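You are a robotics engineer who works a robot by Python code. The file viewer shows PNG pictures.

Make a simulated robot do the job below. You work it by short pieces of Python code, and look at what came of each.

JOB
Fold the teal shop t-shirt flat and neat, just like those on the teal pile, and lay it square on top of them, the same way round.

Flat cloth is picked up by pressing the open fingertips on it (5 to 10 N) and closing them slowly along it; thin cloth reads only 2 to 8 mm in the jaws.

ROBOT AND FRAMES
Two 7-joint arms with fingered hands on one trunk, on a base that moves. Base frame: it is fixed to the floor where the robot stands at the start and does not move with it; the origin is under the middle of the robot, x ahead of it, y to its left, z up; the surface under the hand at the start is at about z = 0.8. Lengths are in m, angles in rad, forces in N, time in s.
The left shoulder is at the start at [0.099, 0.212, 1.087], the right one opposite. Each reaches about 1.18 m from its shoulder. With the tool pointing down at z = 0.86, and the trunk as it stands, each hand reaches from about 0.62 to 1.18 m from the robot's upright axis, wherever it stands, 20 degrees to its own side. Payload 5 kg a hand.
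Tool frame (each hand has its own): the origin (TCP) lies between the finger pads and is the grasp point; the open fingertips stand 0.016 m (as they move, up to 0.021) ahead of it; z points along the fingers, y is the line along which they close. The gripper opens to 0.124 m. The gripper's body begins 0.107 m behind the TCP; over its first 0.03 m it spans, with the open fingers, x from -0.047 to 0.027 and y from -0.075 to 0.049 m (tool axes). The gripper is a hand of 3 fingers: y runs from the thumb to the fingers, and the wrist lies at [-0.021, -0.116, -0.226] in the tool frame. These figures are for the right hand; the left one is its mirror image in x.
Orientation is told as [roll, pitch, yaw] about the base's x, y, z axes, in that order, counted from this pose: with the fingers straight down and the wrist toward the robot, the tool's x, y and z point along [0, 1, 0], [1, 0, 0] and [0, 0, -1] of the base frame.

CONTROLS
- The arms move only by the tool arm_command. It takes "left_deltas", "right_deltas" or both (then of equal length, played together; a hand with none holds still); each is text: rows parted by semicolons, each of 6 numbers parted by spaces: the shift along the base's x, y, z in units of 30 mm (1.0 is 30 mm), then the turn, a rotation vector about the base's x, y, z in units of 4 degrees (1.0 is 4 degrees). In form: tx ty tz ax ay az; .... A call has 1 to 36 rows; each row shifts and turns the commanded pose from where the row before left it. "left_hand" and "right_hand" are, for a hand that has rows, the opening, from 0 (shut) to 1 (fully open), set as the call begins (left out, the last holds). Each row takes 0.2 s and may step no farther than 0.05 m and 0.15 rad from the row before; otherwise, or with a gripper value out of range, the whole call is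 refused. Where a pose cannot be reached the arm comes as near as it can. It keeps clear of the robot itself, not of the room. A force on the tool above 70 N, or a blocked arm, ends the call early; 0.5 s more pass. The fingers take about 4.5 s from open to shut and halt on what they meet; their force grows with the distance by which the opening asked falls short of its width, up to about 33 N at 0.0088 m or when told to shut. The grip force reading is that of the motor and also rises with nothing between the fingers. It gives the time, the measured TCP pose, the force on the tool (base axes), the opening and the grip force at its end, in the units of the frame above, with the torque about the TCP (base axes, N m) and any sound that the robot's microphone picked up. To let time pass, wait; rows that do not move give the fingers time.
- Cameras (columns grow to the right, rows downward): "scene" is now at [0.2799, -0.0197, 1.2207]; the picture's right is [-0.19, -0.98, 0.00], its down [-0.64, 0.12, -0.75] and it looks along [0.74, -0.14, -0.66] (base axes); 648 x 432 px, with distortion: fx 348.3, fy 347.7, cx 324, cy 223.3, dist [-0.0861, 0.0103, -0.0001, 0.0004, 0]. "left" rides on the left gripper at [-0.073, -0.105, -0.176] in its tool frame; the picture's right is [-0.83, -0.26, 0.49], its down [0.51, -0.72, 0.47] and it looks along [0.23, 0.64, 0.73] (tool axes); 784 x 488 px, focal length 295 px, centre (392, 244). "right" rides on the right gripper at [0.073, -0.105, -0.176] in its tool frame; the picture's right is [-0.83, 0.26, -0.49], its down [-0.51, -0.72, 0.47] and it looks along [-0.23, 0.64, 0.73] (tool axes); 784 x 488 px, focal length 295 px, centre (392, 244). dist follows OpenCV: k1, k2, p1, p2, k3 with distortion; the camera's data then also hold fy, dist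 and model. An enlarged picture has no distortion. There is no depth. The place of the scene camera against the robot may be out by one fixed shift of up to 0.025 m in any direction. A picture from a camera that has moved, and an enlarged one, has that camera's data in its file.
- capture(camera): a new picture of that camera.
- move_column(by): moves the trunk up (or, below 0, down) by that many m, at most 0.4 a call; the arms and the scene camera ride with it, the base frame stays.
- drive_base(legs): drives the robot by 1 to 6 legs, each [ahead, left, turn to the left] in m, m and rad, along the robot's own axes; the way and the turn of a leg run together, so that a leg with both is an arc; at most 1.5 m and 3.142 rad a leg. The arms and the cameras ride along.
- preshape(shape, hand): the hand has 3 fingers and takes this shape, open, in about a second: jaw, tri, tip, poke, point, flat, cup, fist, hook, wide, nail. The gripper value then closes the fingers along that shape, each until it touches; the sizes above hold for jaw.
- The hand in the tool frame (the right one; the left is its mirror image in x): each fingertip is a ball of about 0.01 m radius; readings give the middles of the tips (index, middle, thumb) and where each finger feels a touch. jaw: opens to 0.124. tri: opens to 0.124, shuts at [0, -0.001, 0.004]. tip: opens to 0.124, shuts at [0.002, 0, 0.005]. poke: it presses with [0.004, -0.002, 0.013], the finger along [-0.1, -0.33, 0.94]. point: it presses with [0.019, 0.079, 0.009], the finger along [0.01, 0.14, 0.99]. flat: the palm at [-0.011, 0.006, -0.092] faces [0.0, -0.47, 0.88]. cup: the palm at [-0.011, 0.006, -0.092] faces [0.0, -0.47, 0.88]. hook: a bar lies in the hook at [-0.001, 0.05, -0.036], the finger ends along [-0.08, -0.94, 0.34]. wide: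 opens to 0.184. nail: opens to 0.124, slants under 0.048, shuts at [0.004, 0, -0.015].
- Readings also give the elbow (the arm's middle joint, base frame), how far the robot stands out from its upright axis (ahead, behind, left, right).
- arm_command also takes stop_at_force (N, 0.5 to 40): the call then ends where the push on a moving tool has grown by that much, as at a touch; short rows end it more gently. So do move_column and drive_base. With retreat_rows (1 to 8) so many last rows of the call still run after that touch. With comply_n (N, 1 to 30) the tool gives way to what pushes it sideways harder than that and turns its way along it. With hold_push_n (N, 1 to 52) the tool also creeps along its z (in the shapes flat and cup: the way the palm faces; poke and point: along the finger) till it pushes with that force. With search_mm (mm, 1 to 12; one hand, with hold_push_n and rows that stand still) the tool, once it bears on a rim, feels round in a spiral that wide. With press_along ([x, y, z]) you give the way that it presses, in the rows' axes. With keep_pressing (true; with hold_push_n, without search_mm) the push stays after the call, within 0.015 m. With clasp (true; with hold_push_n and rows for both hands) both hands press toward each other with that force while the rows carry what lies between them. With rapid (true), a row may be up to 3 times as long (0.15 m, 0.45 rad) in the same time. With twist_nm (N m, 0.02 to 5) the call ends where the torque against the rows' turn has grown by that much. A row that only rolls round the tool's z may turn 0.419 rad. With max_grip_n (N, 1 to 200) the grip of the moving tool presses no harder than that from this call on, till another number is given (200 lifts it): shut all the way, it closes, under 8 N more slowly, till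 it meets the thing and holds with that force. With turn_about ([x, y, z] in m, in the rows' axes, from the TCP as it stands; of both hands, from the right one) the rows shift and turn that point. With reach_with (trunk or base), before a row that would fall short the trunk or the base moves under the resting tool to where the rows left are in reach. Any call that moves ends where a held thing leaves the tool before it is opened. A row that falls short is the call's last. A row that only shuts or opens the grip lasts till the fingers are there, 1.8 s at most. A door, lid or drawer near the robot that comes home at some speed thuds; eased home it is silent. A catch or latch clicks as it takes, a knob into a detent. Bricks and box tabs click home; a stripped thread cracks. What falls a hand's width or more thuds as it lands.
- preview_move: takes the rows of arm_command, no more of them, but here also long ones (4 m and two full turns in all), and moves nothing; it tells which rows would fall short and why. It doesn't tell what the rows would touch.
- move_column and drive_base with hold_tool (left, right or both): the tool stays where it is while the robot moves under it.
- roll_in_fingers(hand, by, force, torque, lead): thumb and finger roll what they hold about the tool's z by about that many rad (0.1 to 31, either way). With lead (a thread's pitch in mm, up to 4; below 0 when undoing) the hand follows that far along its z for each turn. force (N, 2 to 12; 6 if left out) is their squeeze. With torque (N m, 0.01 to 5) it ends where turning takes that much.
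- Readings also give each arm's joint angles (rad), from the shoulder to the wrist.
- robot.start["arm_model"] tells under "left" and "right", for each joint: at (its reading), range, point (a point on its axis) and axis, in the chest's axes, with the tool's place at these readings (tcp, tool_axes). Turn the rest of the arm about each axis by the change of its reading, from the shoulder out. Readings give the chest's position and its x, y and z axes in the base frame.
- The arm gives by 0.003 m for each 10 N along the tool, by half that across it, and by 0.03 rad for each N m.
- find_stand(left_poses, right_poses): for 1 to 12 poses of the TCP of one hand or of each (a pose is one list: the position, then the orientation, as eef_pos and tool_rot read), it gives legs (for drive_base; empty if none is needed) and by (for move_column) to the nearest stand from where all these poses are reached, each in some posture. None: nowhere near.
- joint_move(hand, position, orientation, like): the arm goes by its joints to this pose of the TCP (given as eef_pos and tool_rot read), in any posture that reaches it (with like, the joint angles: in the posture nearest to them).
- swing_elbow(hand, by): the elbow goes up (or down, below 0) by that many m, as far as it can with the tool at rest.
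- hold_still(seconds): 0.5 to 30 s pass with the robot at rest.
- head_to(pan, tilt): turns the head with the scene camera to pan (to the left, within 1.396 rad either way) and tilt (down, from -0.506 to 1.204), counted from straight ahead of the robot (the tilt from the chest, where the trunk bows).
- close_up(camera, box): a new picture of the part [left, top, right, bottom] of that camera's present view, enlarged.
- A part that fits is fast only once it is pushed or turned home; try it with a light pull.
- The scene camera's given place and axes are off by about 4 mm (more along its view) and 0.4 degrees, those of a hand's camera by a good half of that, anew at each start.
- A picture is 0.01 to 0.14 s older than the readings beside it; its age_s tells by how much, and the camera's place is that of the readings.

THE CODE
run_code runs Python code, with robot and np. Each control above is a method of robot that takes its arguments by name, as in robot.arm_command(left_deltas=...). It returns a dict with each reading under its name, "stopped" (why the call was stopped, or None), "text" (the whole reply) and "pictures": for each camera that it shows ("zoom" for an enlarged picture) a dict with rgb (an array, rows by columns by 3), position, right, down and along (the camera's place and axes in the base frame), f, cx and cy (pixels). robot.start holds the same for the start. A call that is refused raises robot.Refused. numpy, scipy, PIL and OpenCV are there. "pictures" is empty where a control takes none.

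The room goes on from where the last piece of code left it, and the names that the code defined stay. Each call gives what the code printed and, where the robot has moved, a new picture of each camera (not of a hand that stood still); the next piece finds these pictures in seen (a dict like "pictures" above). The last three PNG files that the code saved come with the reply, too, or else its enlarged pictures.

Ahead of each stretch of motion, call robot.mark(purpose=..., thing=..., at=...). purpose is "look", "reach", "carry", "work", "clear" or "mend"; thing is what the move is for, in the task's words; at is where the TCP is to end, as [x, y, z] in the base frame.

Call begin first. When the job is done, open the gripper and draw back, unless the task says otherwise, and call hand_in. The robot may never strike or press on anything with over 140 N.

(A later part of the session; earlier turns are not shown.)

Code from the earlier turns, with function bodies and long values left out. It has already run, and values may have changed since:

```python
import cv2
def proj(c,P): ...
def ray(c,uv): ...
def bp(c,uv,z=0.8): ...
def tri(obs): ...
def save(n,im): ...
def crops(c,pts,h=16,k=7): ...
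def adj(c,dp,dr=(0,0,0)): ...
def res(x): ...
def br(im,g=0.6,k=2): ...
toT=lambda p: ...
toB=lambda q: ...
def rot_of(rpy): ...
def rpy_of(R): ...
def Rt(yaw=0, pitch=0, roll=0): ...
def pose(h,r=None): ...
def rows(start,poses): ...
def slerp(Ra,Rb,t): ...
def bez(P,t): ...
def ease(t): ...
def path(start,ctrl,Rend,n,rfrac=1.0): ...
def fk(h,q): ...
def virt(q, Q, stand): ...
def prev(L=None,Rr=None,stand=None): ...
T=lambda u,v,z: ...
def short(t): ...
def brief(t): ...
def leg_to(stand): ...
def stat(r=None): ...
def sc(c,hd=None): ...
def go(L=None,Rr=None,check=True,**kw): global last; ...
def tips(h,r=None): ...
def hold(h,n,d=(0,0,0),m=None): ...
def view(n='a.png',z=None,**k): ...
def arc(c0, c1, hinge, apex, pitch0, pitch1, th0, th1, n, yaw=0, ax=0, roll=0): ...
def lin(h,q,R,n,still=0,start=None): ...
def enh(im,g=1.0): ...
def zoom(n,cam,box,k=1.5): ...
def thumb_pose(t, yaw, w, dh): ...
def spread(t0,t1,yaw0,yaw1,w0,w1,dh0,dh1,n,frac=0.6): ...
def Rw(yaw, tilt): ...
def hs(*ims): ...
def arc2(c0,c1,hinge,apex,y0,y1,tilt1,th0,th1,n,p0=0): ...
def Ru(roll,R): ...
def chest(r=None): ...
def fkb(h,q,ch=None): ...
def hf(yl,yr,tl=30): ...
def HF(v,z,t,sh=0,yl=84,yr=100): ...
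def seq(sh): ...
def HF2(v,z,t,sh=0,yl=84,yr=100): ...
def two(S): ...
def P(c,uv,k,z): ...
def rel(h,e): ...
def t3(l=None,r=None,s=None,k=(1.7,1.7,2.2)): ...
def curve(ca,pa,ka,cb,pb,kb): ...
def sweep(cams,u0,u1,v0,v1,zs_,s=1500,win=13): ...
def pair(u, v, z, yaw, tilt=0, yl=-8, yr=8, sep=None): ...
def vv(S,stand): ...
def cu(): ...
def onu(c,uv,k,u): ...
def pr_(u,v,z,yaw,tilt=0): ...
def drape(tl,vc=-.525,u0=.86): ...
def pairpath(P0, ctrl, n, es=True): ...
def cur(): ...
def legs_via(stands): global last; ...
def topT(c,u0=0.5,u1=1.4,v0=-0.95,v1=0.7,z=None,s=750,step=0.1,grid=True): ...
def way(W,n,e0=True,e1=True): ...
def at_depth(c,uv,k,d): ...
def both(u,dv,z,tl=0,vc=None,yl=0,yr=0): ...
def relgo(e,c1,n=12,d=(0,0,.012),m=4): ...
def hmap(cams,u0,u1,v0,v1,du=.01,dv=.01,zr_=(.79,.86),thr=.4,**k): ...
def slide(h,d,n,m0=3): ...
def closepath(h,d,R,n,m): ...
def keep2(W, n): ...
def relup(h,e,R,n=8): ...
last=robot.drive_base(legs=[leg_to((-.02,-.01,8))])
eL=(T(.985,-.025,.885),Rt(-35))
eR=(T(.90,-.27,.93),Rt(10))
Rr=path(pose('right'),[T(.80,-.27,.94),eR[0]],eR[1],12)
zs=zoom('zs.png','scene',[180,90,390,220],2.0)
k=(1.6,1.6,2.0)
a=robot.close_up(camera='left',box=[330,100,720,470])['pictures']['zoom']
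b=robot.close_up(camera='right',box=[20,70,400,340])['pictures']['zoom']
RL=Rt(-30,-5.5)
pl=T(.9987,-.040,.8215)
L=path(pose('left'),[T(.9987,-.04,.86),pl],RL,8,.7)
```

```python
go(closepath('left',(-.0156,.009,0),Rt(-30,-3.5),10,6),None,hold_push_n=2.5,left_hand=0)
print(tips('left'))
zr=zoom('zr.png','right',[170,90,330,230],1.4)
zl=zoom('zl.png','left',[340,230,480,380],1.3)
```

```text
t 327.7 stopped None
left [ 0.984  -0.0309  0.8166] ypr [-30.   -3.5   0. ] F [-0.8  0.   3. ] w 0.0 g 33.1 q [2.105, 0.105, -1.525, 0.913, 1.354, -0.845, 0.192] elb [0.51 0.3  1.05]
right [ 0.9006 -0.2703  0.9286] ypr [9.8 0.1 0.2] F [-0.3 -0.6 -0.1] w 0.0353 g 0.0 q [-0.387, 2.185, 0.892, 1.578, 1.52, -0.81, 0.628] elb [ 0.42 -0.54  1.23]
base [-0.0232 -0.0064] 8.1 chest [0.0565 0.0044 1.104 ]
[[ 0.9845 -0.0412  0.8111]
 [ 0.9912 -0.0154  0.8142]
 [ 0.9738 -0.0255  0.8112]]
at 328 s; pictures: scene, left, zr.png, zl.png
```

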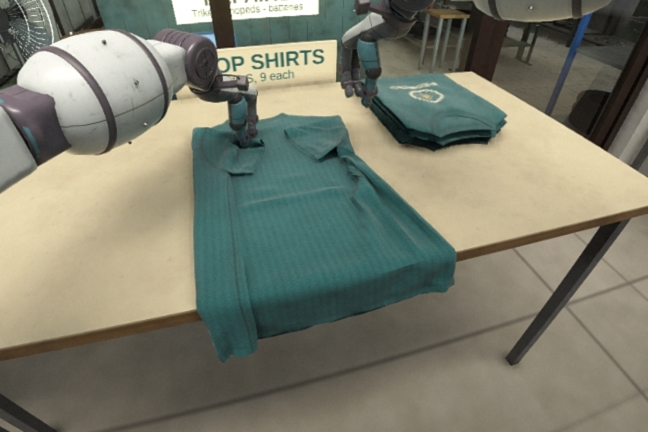

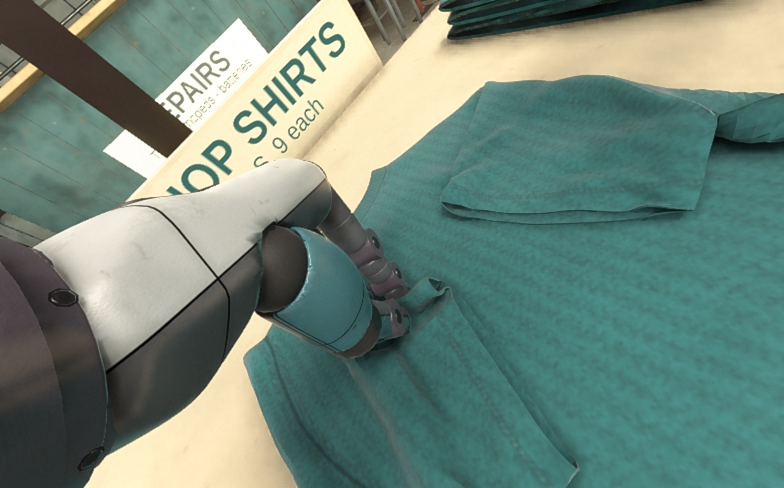

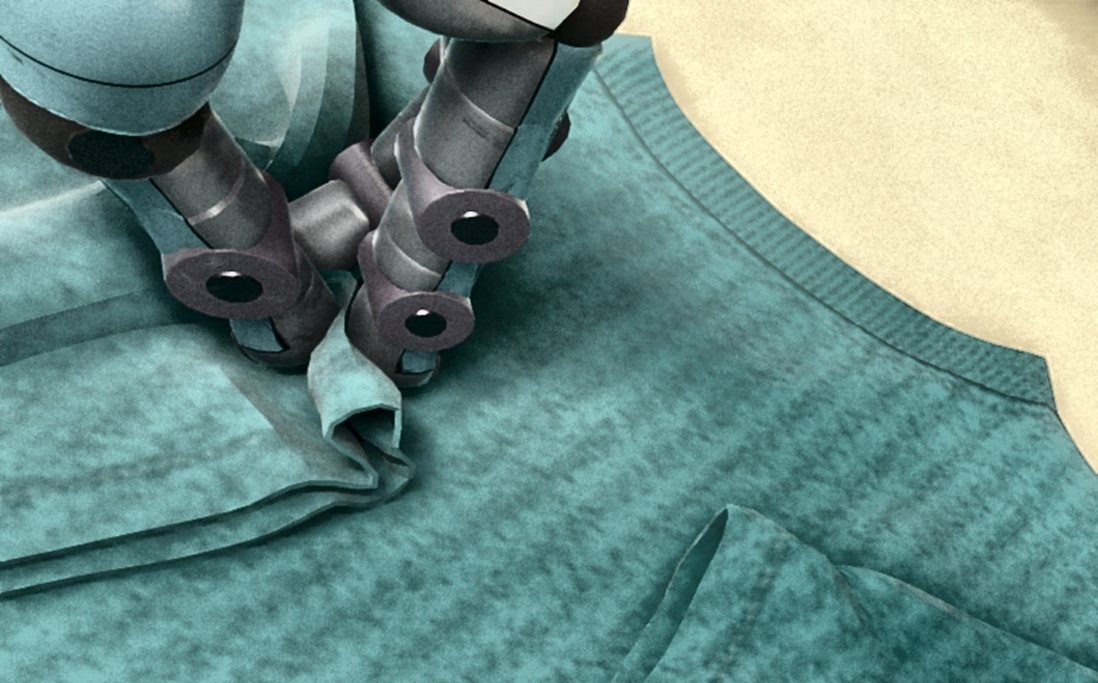

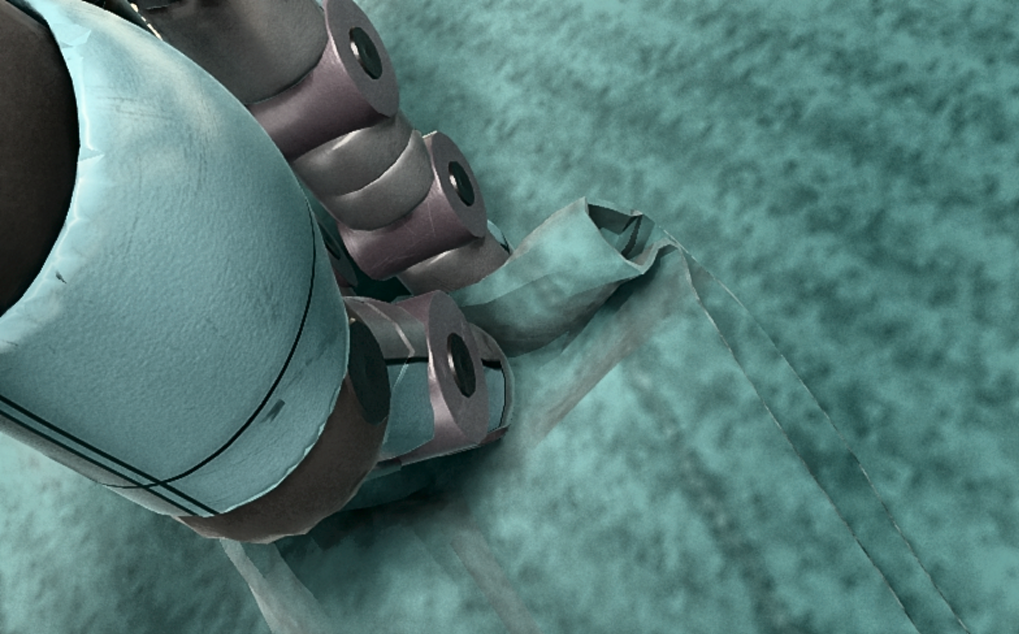

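```python
p=pose('left')[0]
L=path(pose('left'),[p+toB((0,0,.03)),p+toB((.004,-.04,.025)),p+toB((.006,-.07,.017))],Rt(-28,0),10)
go(L,None)
zs=zoom('zs.png','scene',[170,90,440,300],2.0)
save('a.png',enh(topT(zs,.5,1.25,-.4,.2,.805,1400,.05)))
```

```text
t 330.4 stopped None
left [ 0.9905 -0.1009  0.8323] ypr [-28.2   0.    0.1] F [-0.5  0.5 -0.5] w 0.0 g 33.1 q [2.128, -0.087, -1.496, 0.691, 1.356, -0.932, 0.18] elb [0.52 0.21 1.06]
right [ 0.9007 -0.2702  0.9285] ypr [9.8 0.1 0.2] F [-0.1 -0.3  0.1] w 0.0353 g 0.0 q [-0.387, 2.185, 0.892, 1.578, 1.52, -0.81, 0.628] elb [ 0.42 -0.54  1.23]
base [-0.0232 -0.0064] 8.1 chest [0.0568 0.0045 1.1039]
at 330 s; pictures: scene, left, zs.png, a.png
```

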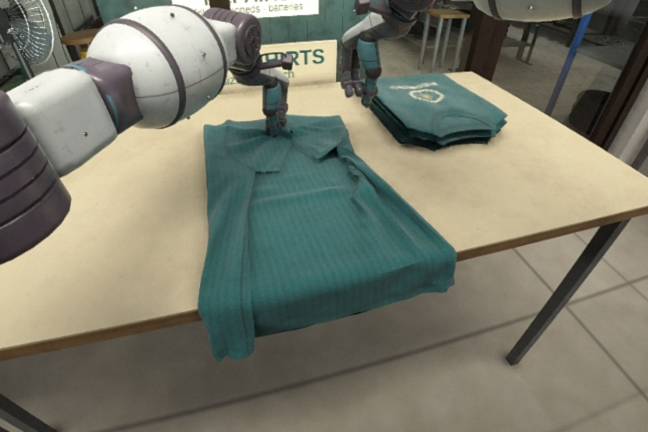

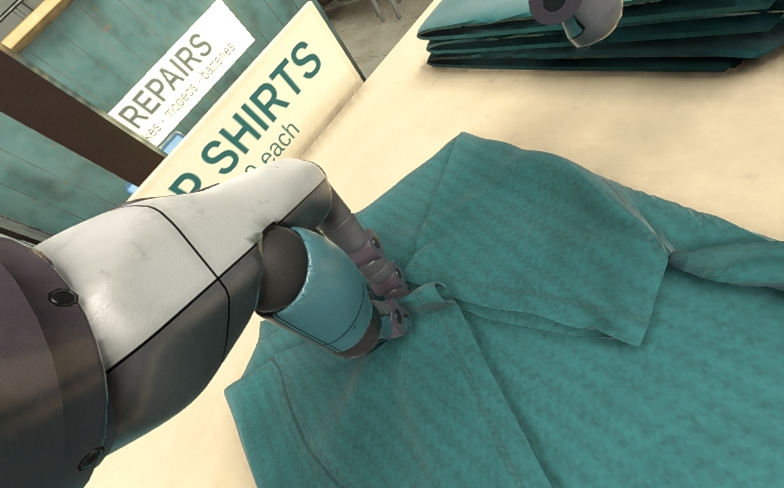

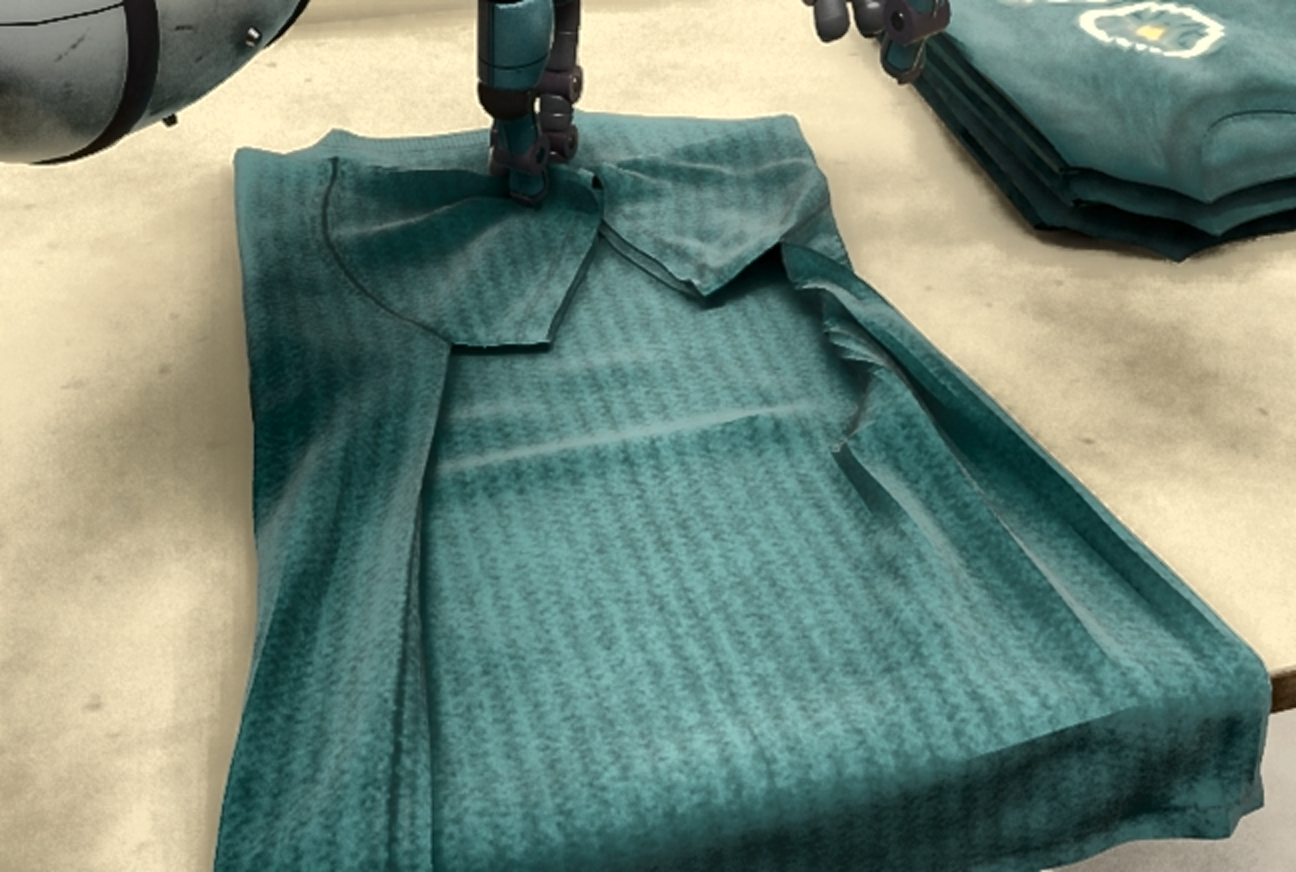

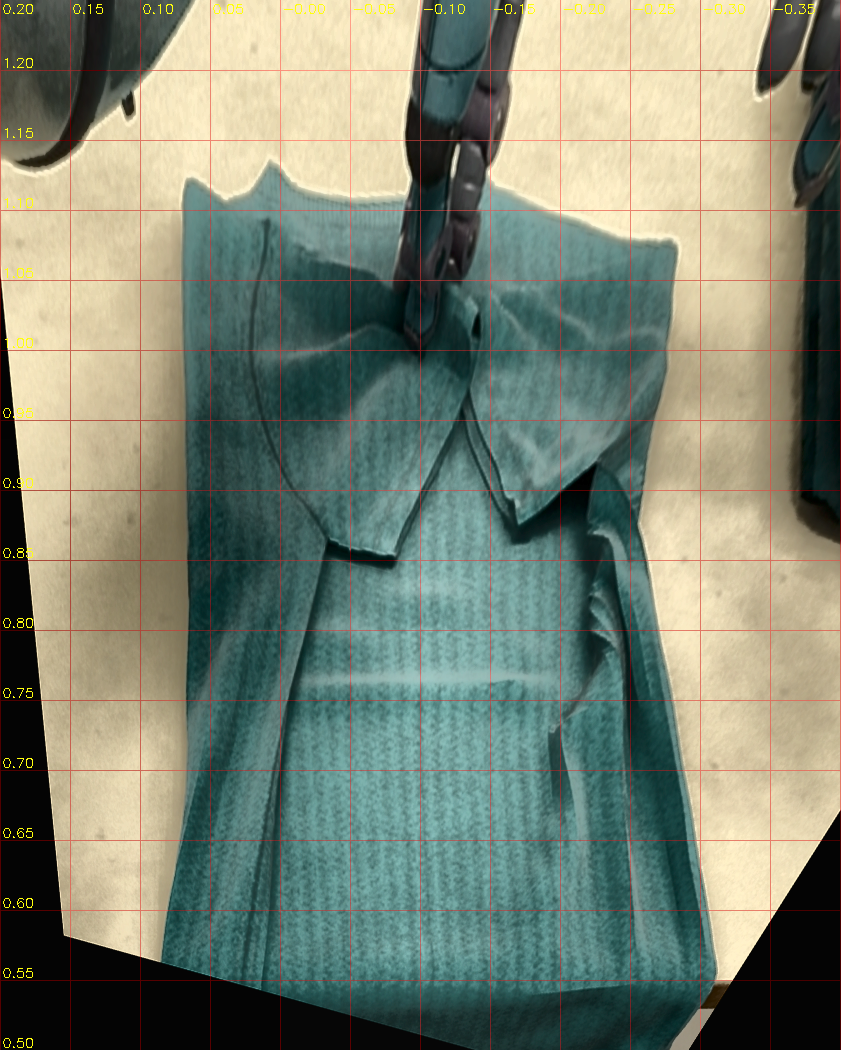

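```python
seqR=[(T(1.004,-.161,.88),Rt(15,-5)),(T(1.004,-.161,.818),Rt(15,-5)),(T(.985,-.165,.86),Rt(15,0)),(T(.95,-.05,.84),Rt(28,0)),(T(.94,-.03,.84),Rt(28,0))]
away=[(T(.90,.18,.93),Rt(-20))]*5
print('right',brief(prev(away,seqR)))
print('left',brief(prev(seqR,[(T(.80,-.36,.95),Rt(10))]*5)))
```

```text
right OK
left OK
at 330 s; pictures: scene
```

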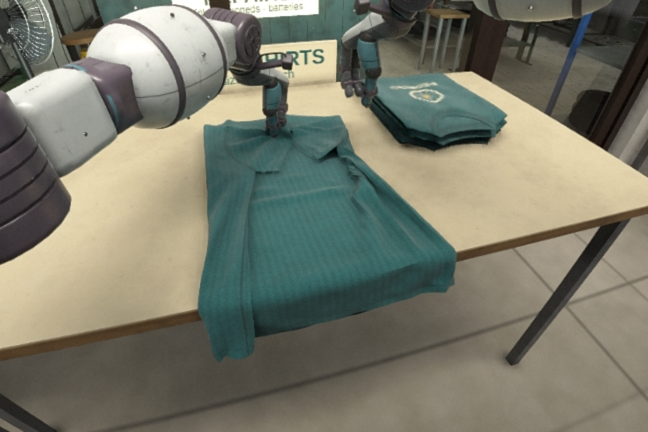

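```python
a=hold('left',5,d=(0,0,.014))
L=a+path(a[-1],[a[-1][0]+toB((0,0,.07)),T(.96,.08,.93),T(.93,.16,.92)],Rt(-15),13)
Rr=[pose('right')]*9+path(pose('right'),[T(.97,-.21,.92),T(1.004,-.163,.868)],Rt(15,-5),9)
robot.mark(purpose='mend',thing='right sleeve and side fold of the teal t-shirt',at=[float(x) for x in T(.94,-.03,.84)])
go(L,Rr,left_hand=.036/.124)
zs=zoom('zs.png','scene',[190,95,380,200],2.0)
zr=zoom('zr.png','right',[200,190,440,420],1.5)
zl=zoom('zl.png','left',[470,80,740,290],1.5)
```

```text
t 335.4 stopped None
left [0.9296 0.1594 0.9202] ypr [-14.8  -0.1  -0.2] F [-0.1  0.1 -0.9] w 0.0358 g 0.1 q [2.246, 0.464, -1.539, 1.278, 1.316, -1.047, 0.487] elb [0.46 0.46 1.12]
right [ 1.0042 -0.1634  0.8693] ypr [15.1 -5.2 -0.3] F [ 0.  -0.4  0. ] w 0.0353 g 0.1 q [-0.602, 2.447, 0.939, 1.3, 1.534, -0.6, 0.6] elb [ 0.51 -0.43  1.2 ]
base [-0.0232 -0.0064] 8.1 chest [0.0567 0.0044 1.1042]
at 335 s; pictures: scene, right, left, zs.png, zr.png, zl.png
```

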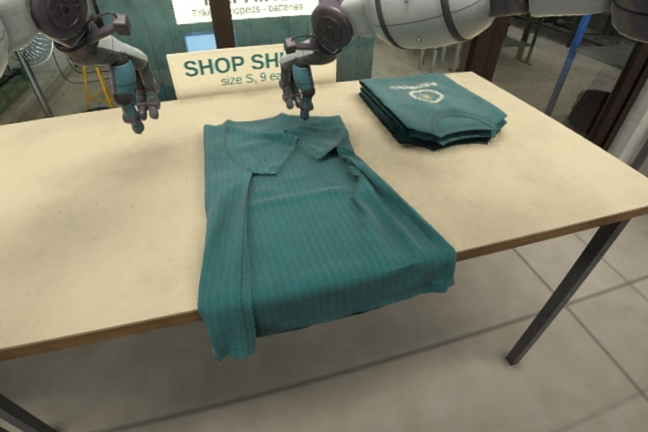

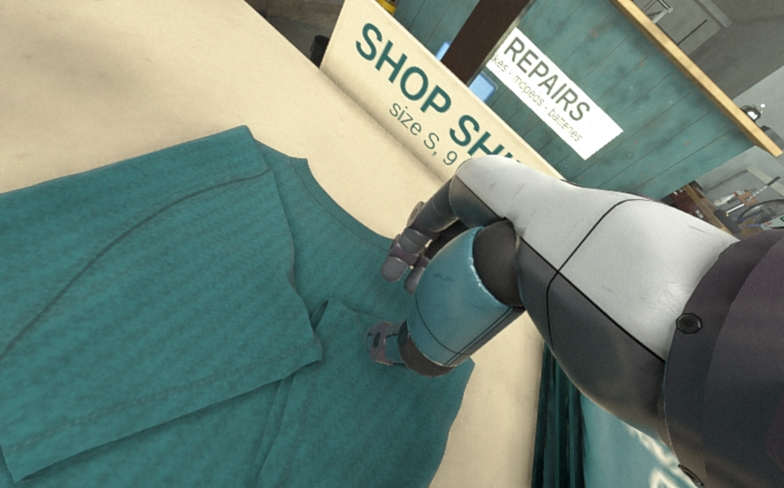

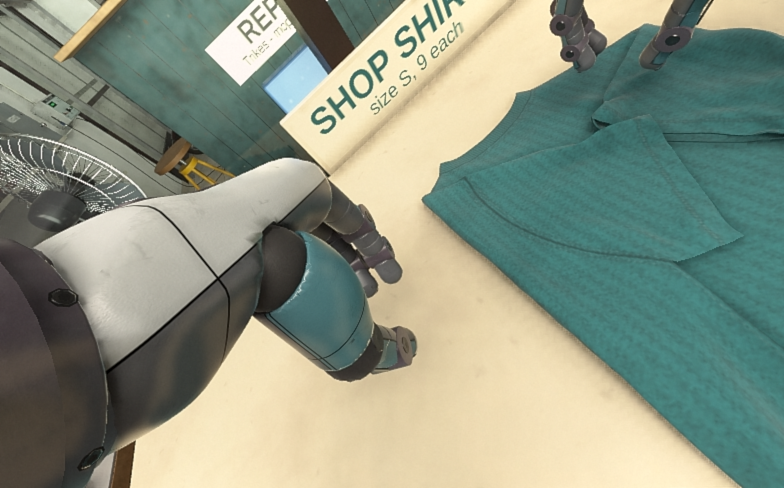

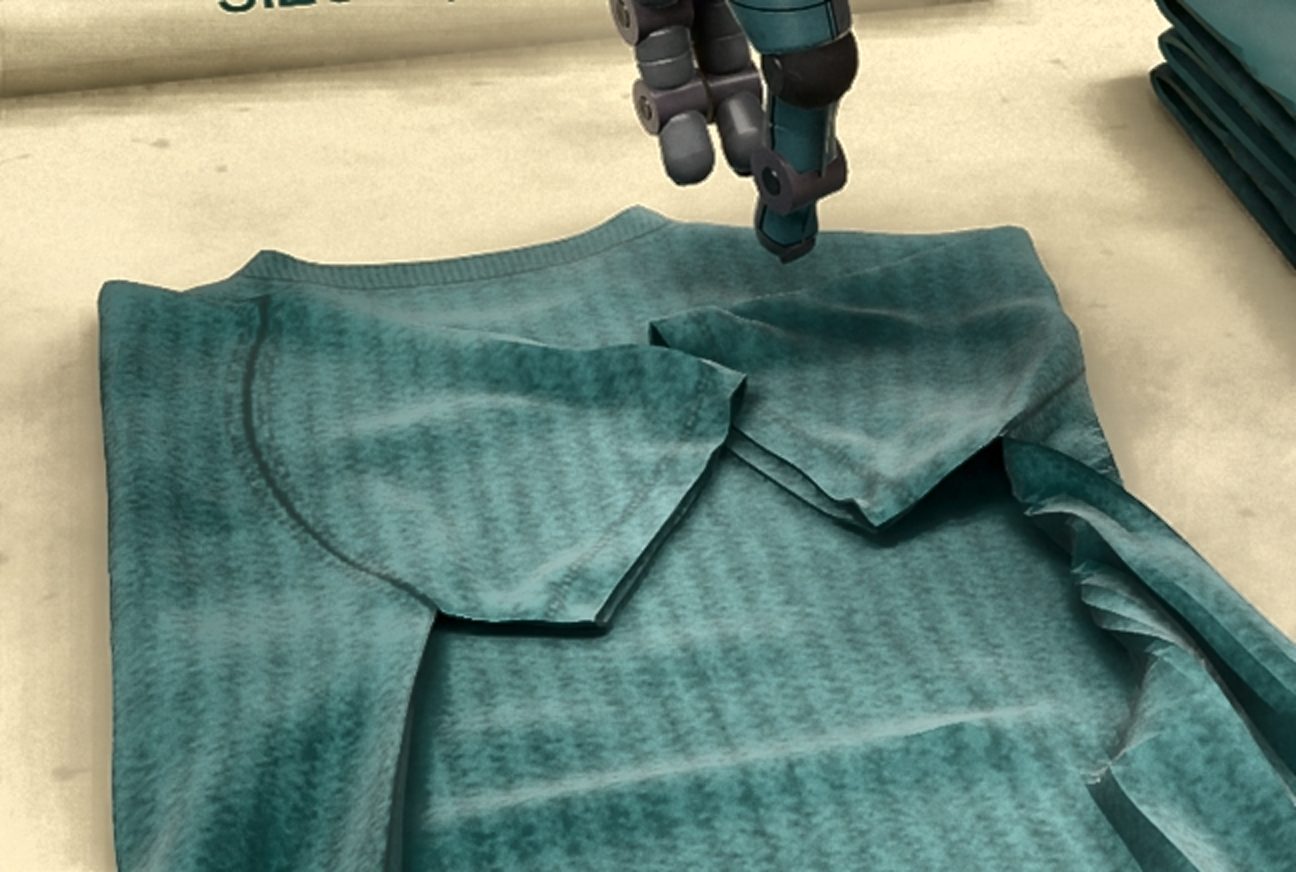

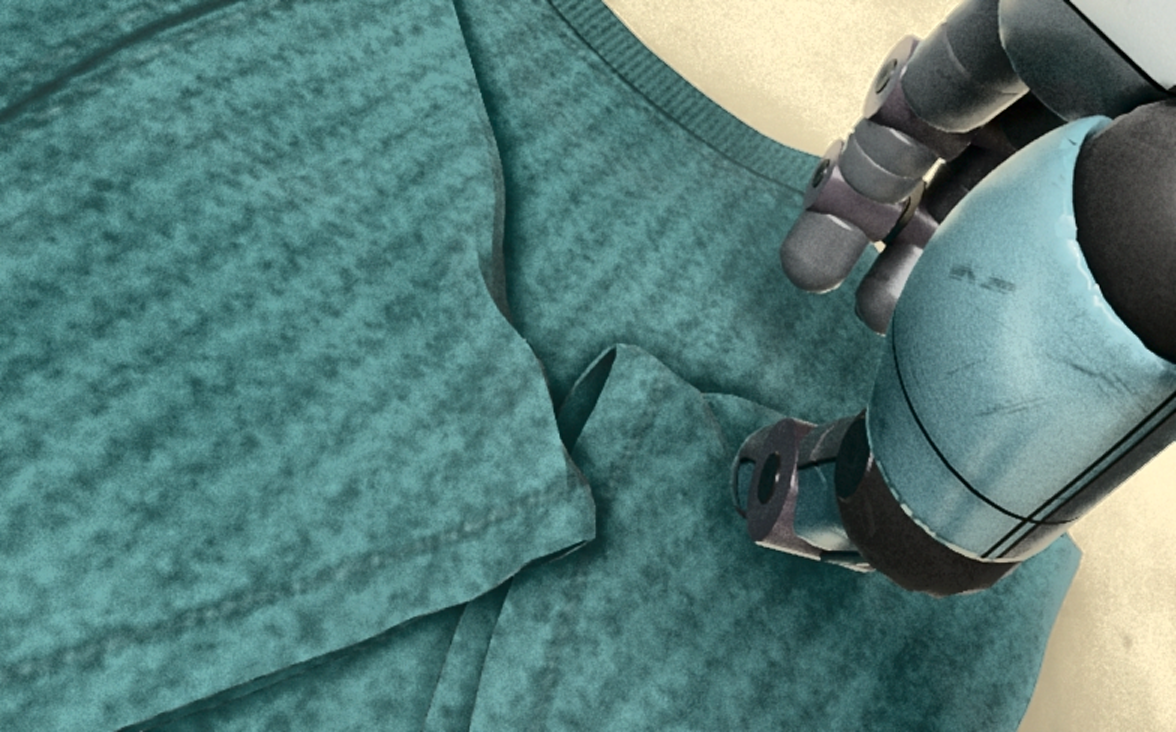

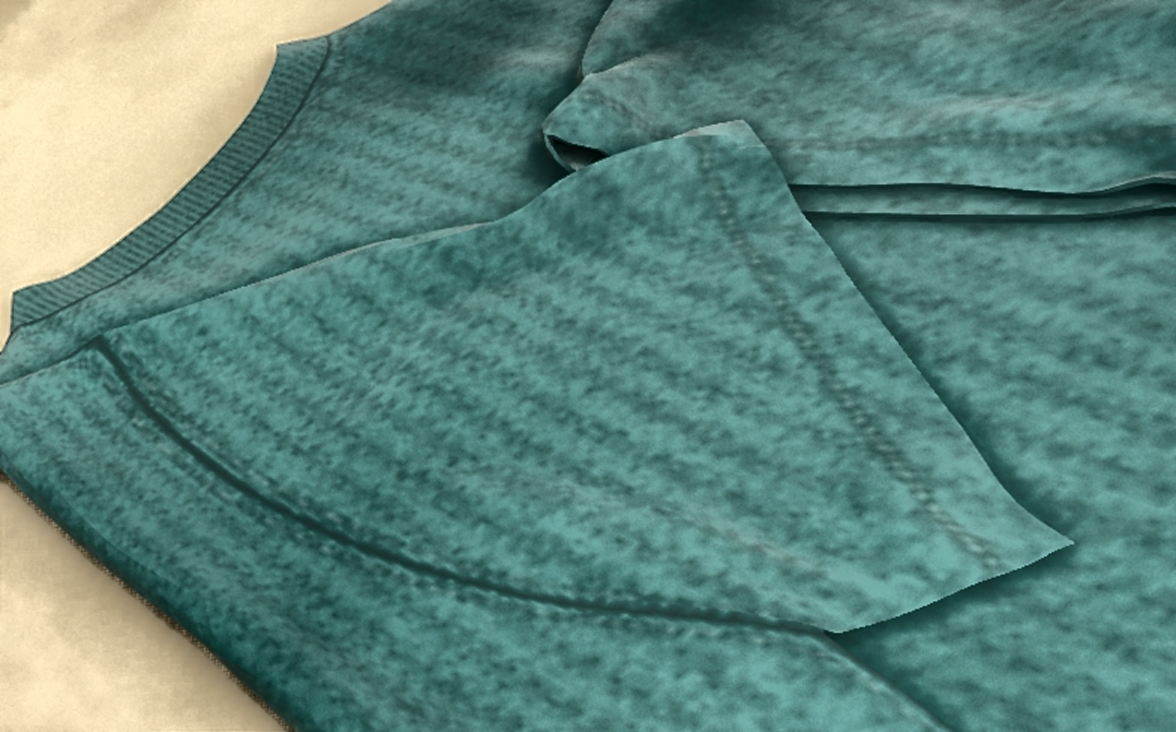

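```python
RR=Rt(15,-5)
Rr=path(pose('right'),[T(1.007,-.169,.85),T(1.007,-.169,.8205)],RR,6)
go(None,Rr)
go(None,hold('right',3),hold_push_n=2)
print(tips('right'))
zl=zoom('zl.png','left',[540,40,720,170],1.4)
zr=zoom('zr.png','right',[300,230,450,380],1.3)
```

```text
t 337.0 stopped None
left [0.9298 0.1594 0.92  ] ypr [-14.8  -0.1  -0.2] F [-0.   0.1 -0.8] w 0.0358 g 0.1 q [2.248, 0.464, -1.539, 1.278, 1.316, -1.047, 0.487] elb [0.46 0.46 1.12]
right [ 1.0069 -0.1691  0.8202] ypr [15.1 -4.7  0. ] F [-0.3 -0.1  0.4] w 0.0353 g 0.1 q [-0.661, 2.456, 0.923, 1.272, 1.518, -0.545, 0.611] elb [ 0.52 -0.43  1.18]
base [-0.0231 -0.0063] 8.1 chest [0.057  0.0044 1.1042]
t 338.2 stopped None
left [0.9292 0.1595 0.9206] ypr [-14.8  -0.1  -0.2] F [-0.3  0.1 -0.8] w 0.0358 g 0.0 q [2.246, 0.464, -1.539, 1.278, 1.316, -1.047, 0.487] elb [0.46 0.46 1.12]
right [ 1.0062 -0.1686  0.8198] ypr [15.1 -4.7  0.1] F [-0.4  0.1  3.2] w 0.0331 g 0.0 q [-0.663, 2.457, 0.922, 1.272, 1.518, -0.545, 0.611] elb [ 0.52 -0.43  1.18]
base [-0.0233 -0.0063] 8.1 chest [0.0562 0.0045 1.1042]
[[ 1.0304 -0.154   0.8171]
 [ 1.0362 -0.175   0.8173]
 [ 0.9789 -0.176   0.8134]]
at 338 s; pictures: scene, right, zl.png, zr.png
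```

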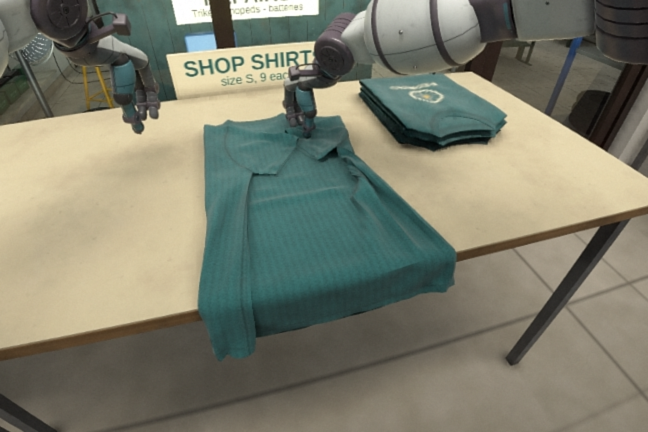

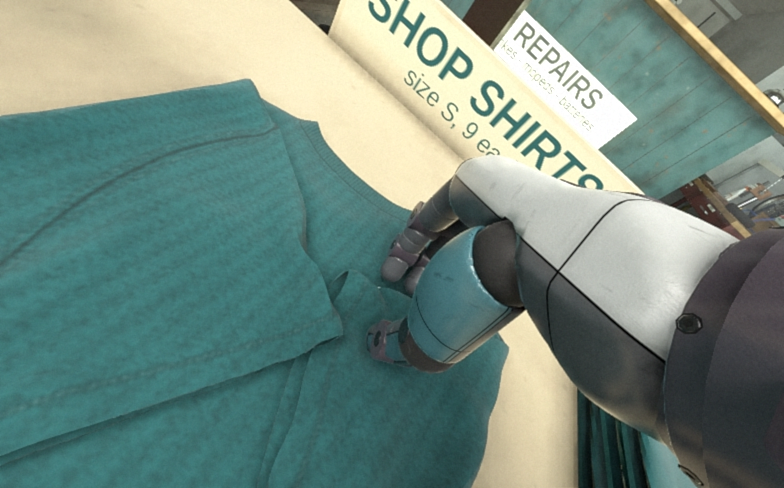

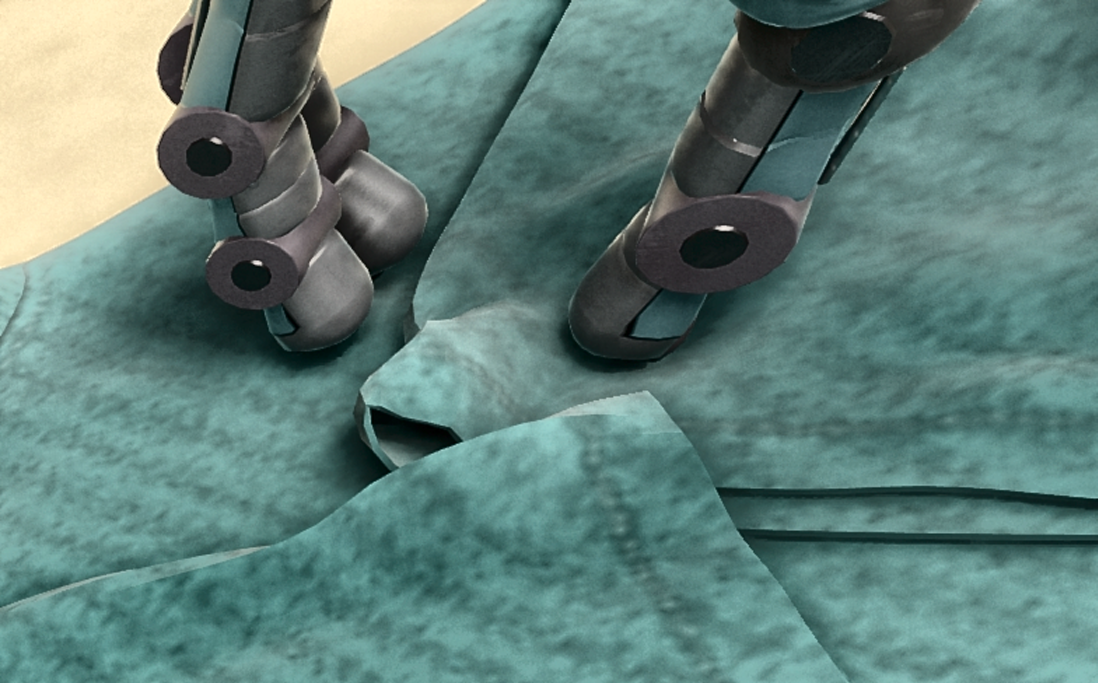

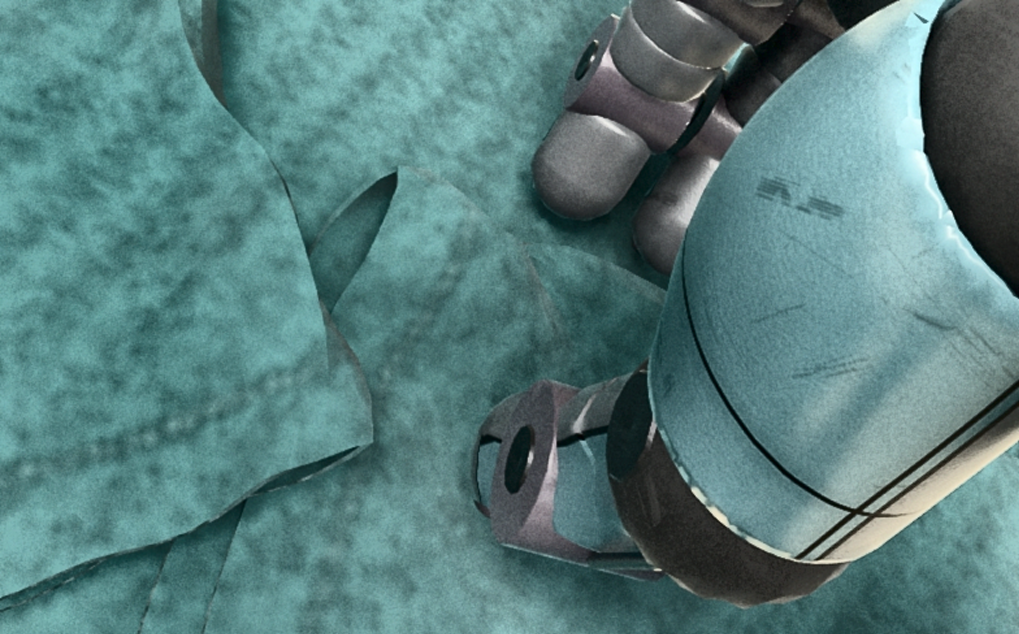

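```python
go(None,closepath('right',(-.0165,-.0045,0),Rt(15,-3),10,6),hold_push_n=2.5,right_hand=0)
if last['right_grasp_force']>20:
    p=pose('right')[0]
    go(None,path(pose('right'),[p+toB((0,-.005,.05)),p+toB((-.003,.0,.085))],Rt(17,0),7))
zl=zoom('zl.png','left',[500,0,784,260],1.5)
zs=zoom('zs.png','scene',[190,75,380,200],2.0)
```

```text
t 340.6 stopped None
left [0.9295 0.1592 0.9204] ypr [-14.8  -0.1  -0.2] F [-0.1 -0.  -0.8] w 0.0358 g 0.1 q [2.246, 0.464, -1.539, 1.278, 1.316, -1.047, 0.487] elb [0.46 0.46 1.12]
right [ 0.9907 -0.174   0.8182] ypr [15.1 -3.5  0.1] F [ 0.2 -0.9  2.4] w 0.0 g 33.1 q [-0.644, 2.435, 0.909, 1.318, 1.511, -0.56, 0.627] elb [ 0.51 -0.44  1.18]
base [-0.0232 -0.0064] 8.1 chest [0.0565 0.0043 1.1042]
t 342.7 stopped None
left [0.9297 0.1595 0.9201] ypr [-14.8  -0.1  -0.2] F [-0.2 -0.4 -0.5] w 0.0358 g 0.1 q [2.246, 0.464, -1.539, 1.278, 1.316, -1.047, 0.487] elb [0.46 0.46 1.12]
right [ 0.9882 -0.173   0.9028] ypr [16.7  0.3 -0.3] F [ 0.  -0.3 -0.3] w 0.0 g 33.2 q [-0.564, 2.442, 0.97, 1.272, 1.698, -0.737, 0.426] elb [ 0.5  -0.43  1.22]
base [-0.0232 -0.0063] 8.1 chest [0.0568 0.0045 1.1042]
at 344 s; pictures: scene, right, zl.png, zs.png
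```

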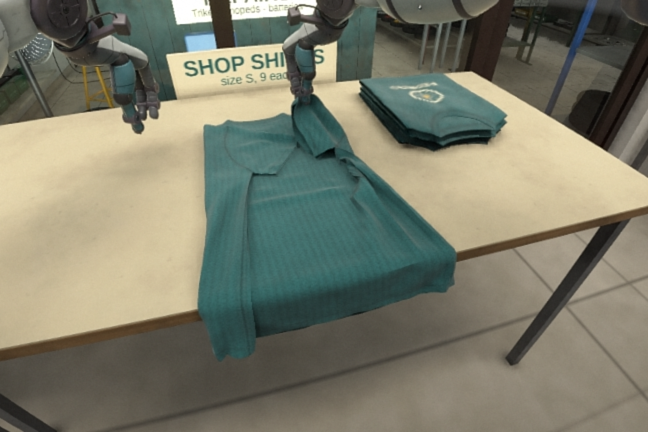

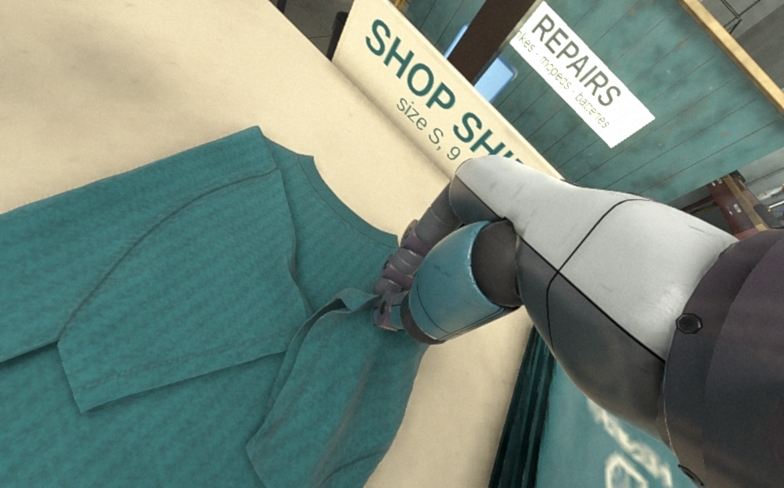

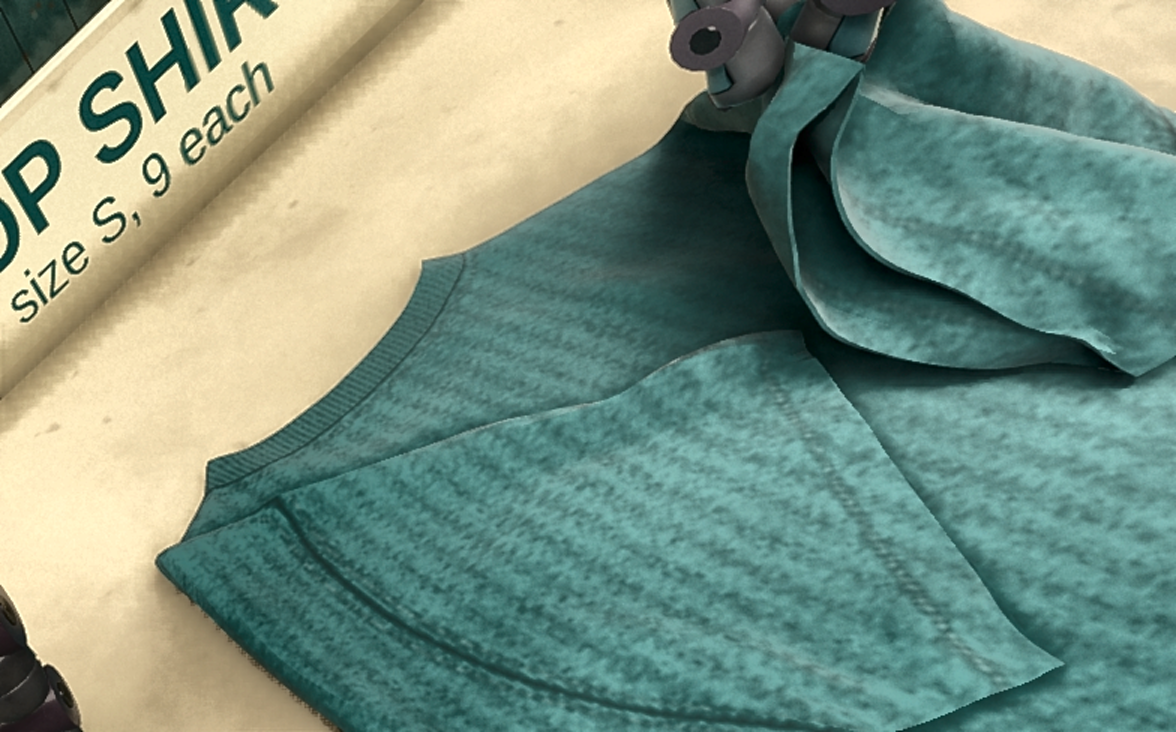

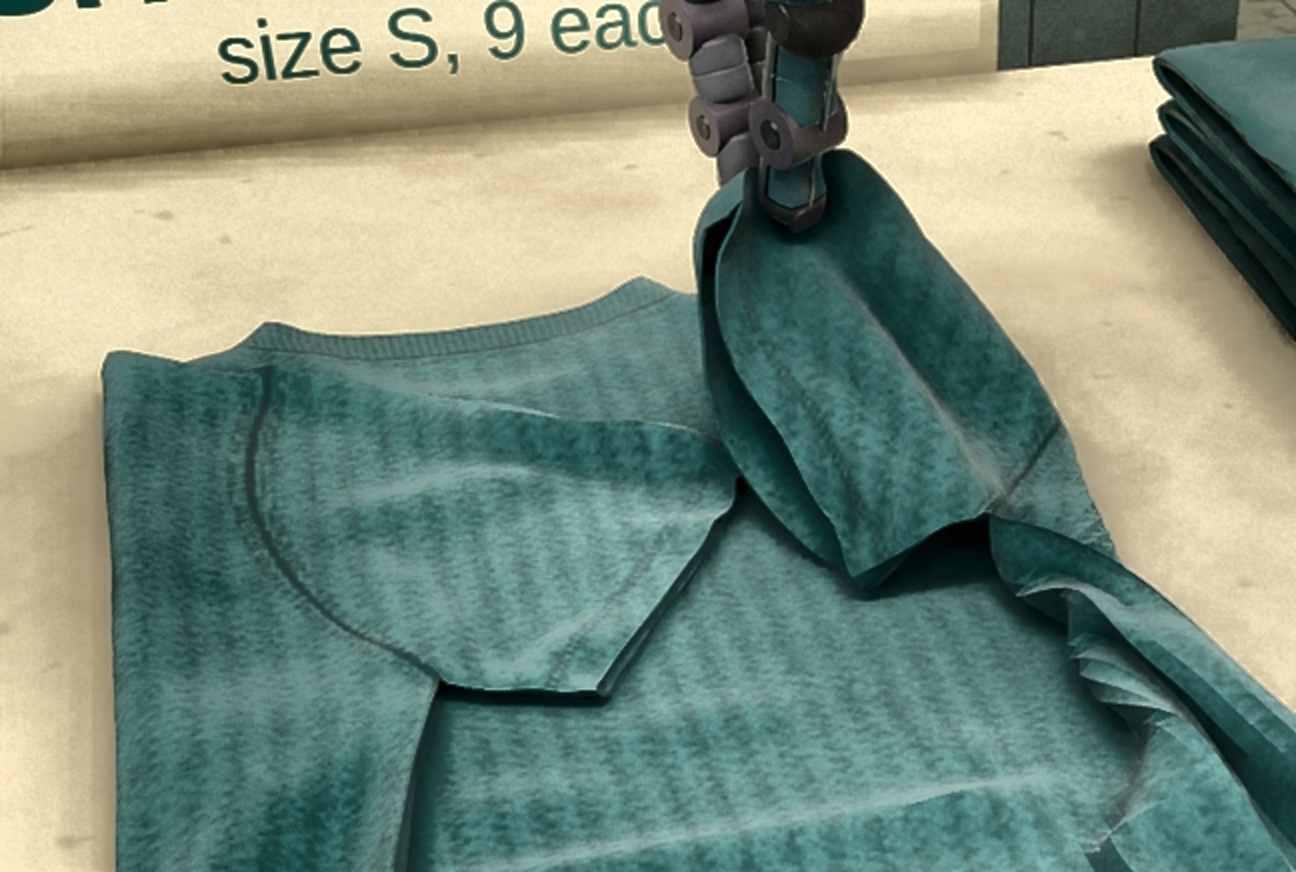

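```python
import inspect
stat()
```

```text
t 342.7 stopped None
left [0.9297 0.1595 0.9201] ypr [-14.8  -0.1  -0.2] F [-0.2 -0.4 -0.5] w 0.0358 g 0.1 q [2.246, 0.464, -1.539, 1.278, 1.316, -1.047, 0.487] elb [0.46 0.46 1.12]
right [ 0.9882 -0.173   0.9028] ypr [16.7  0.3 -0.3] F [ 0.  -0.3 -0.3] w 0.0 g 33.2 q [-0.564, 2.442, 0.97, 1.272, 1.698, -0.737, 0.426] elb [ 0.5  -0.43  1.22]
base [-0.0232 -0.0063] 8.1 chest [0.0568 0.0045 1.1042]
at 344 s; pictures: none, as the robot has not moved
```

```python
zs=zoom('a.png','scene',[60,40,480,400],1.6)
view('b.png',u0=0.5,u1=1.3,v0=-0.45,v1=0.25,s=1200)
c=robot.capture(camera='left')['pictures']['left'];save('c.png',cv2.resize(enh(c['rgb']),None,fx=1.5,fy=1.5,interpolation=cv2.INTER_CUBIC))
```

```text
at 344 s; pictures: a.png, b.png, c.png
```

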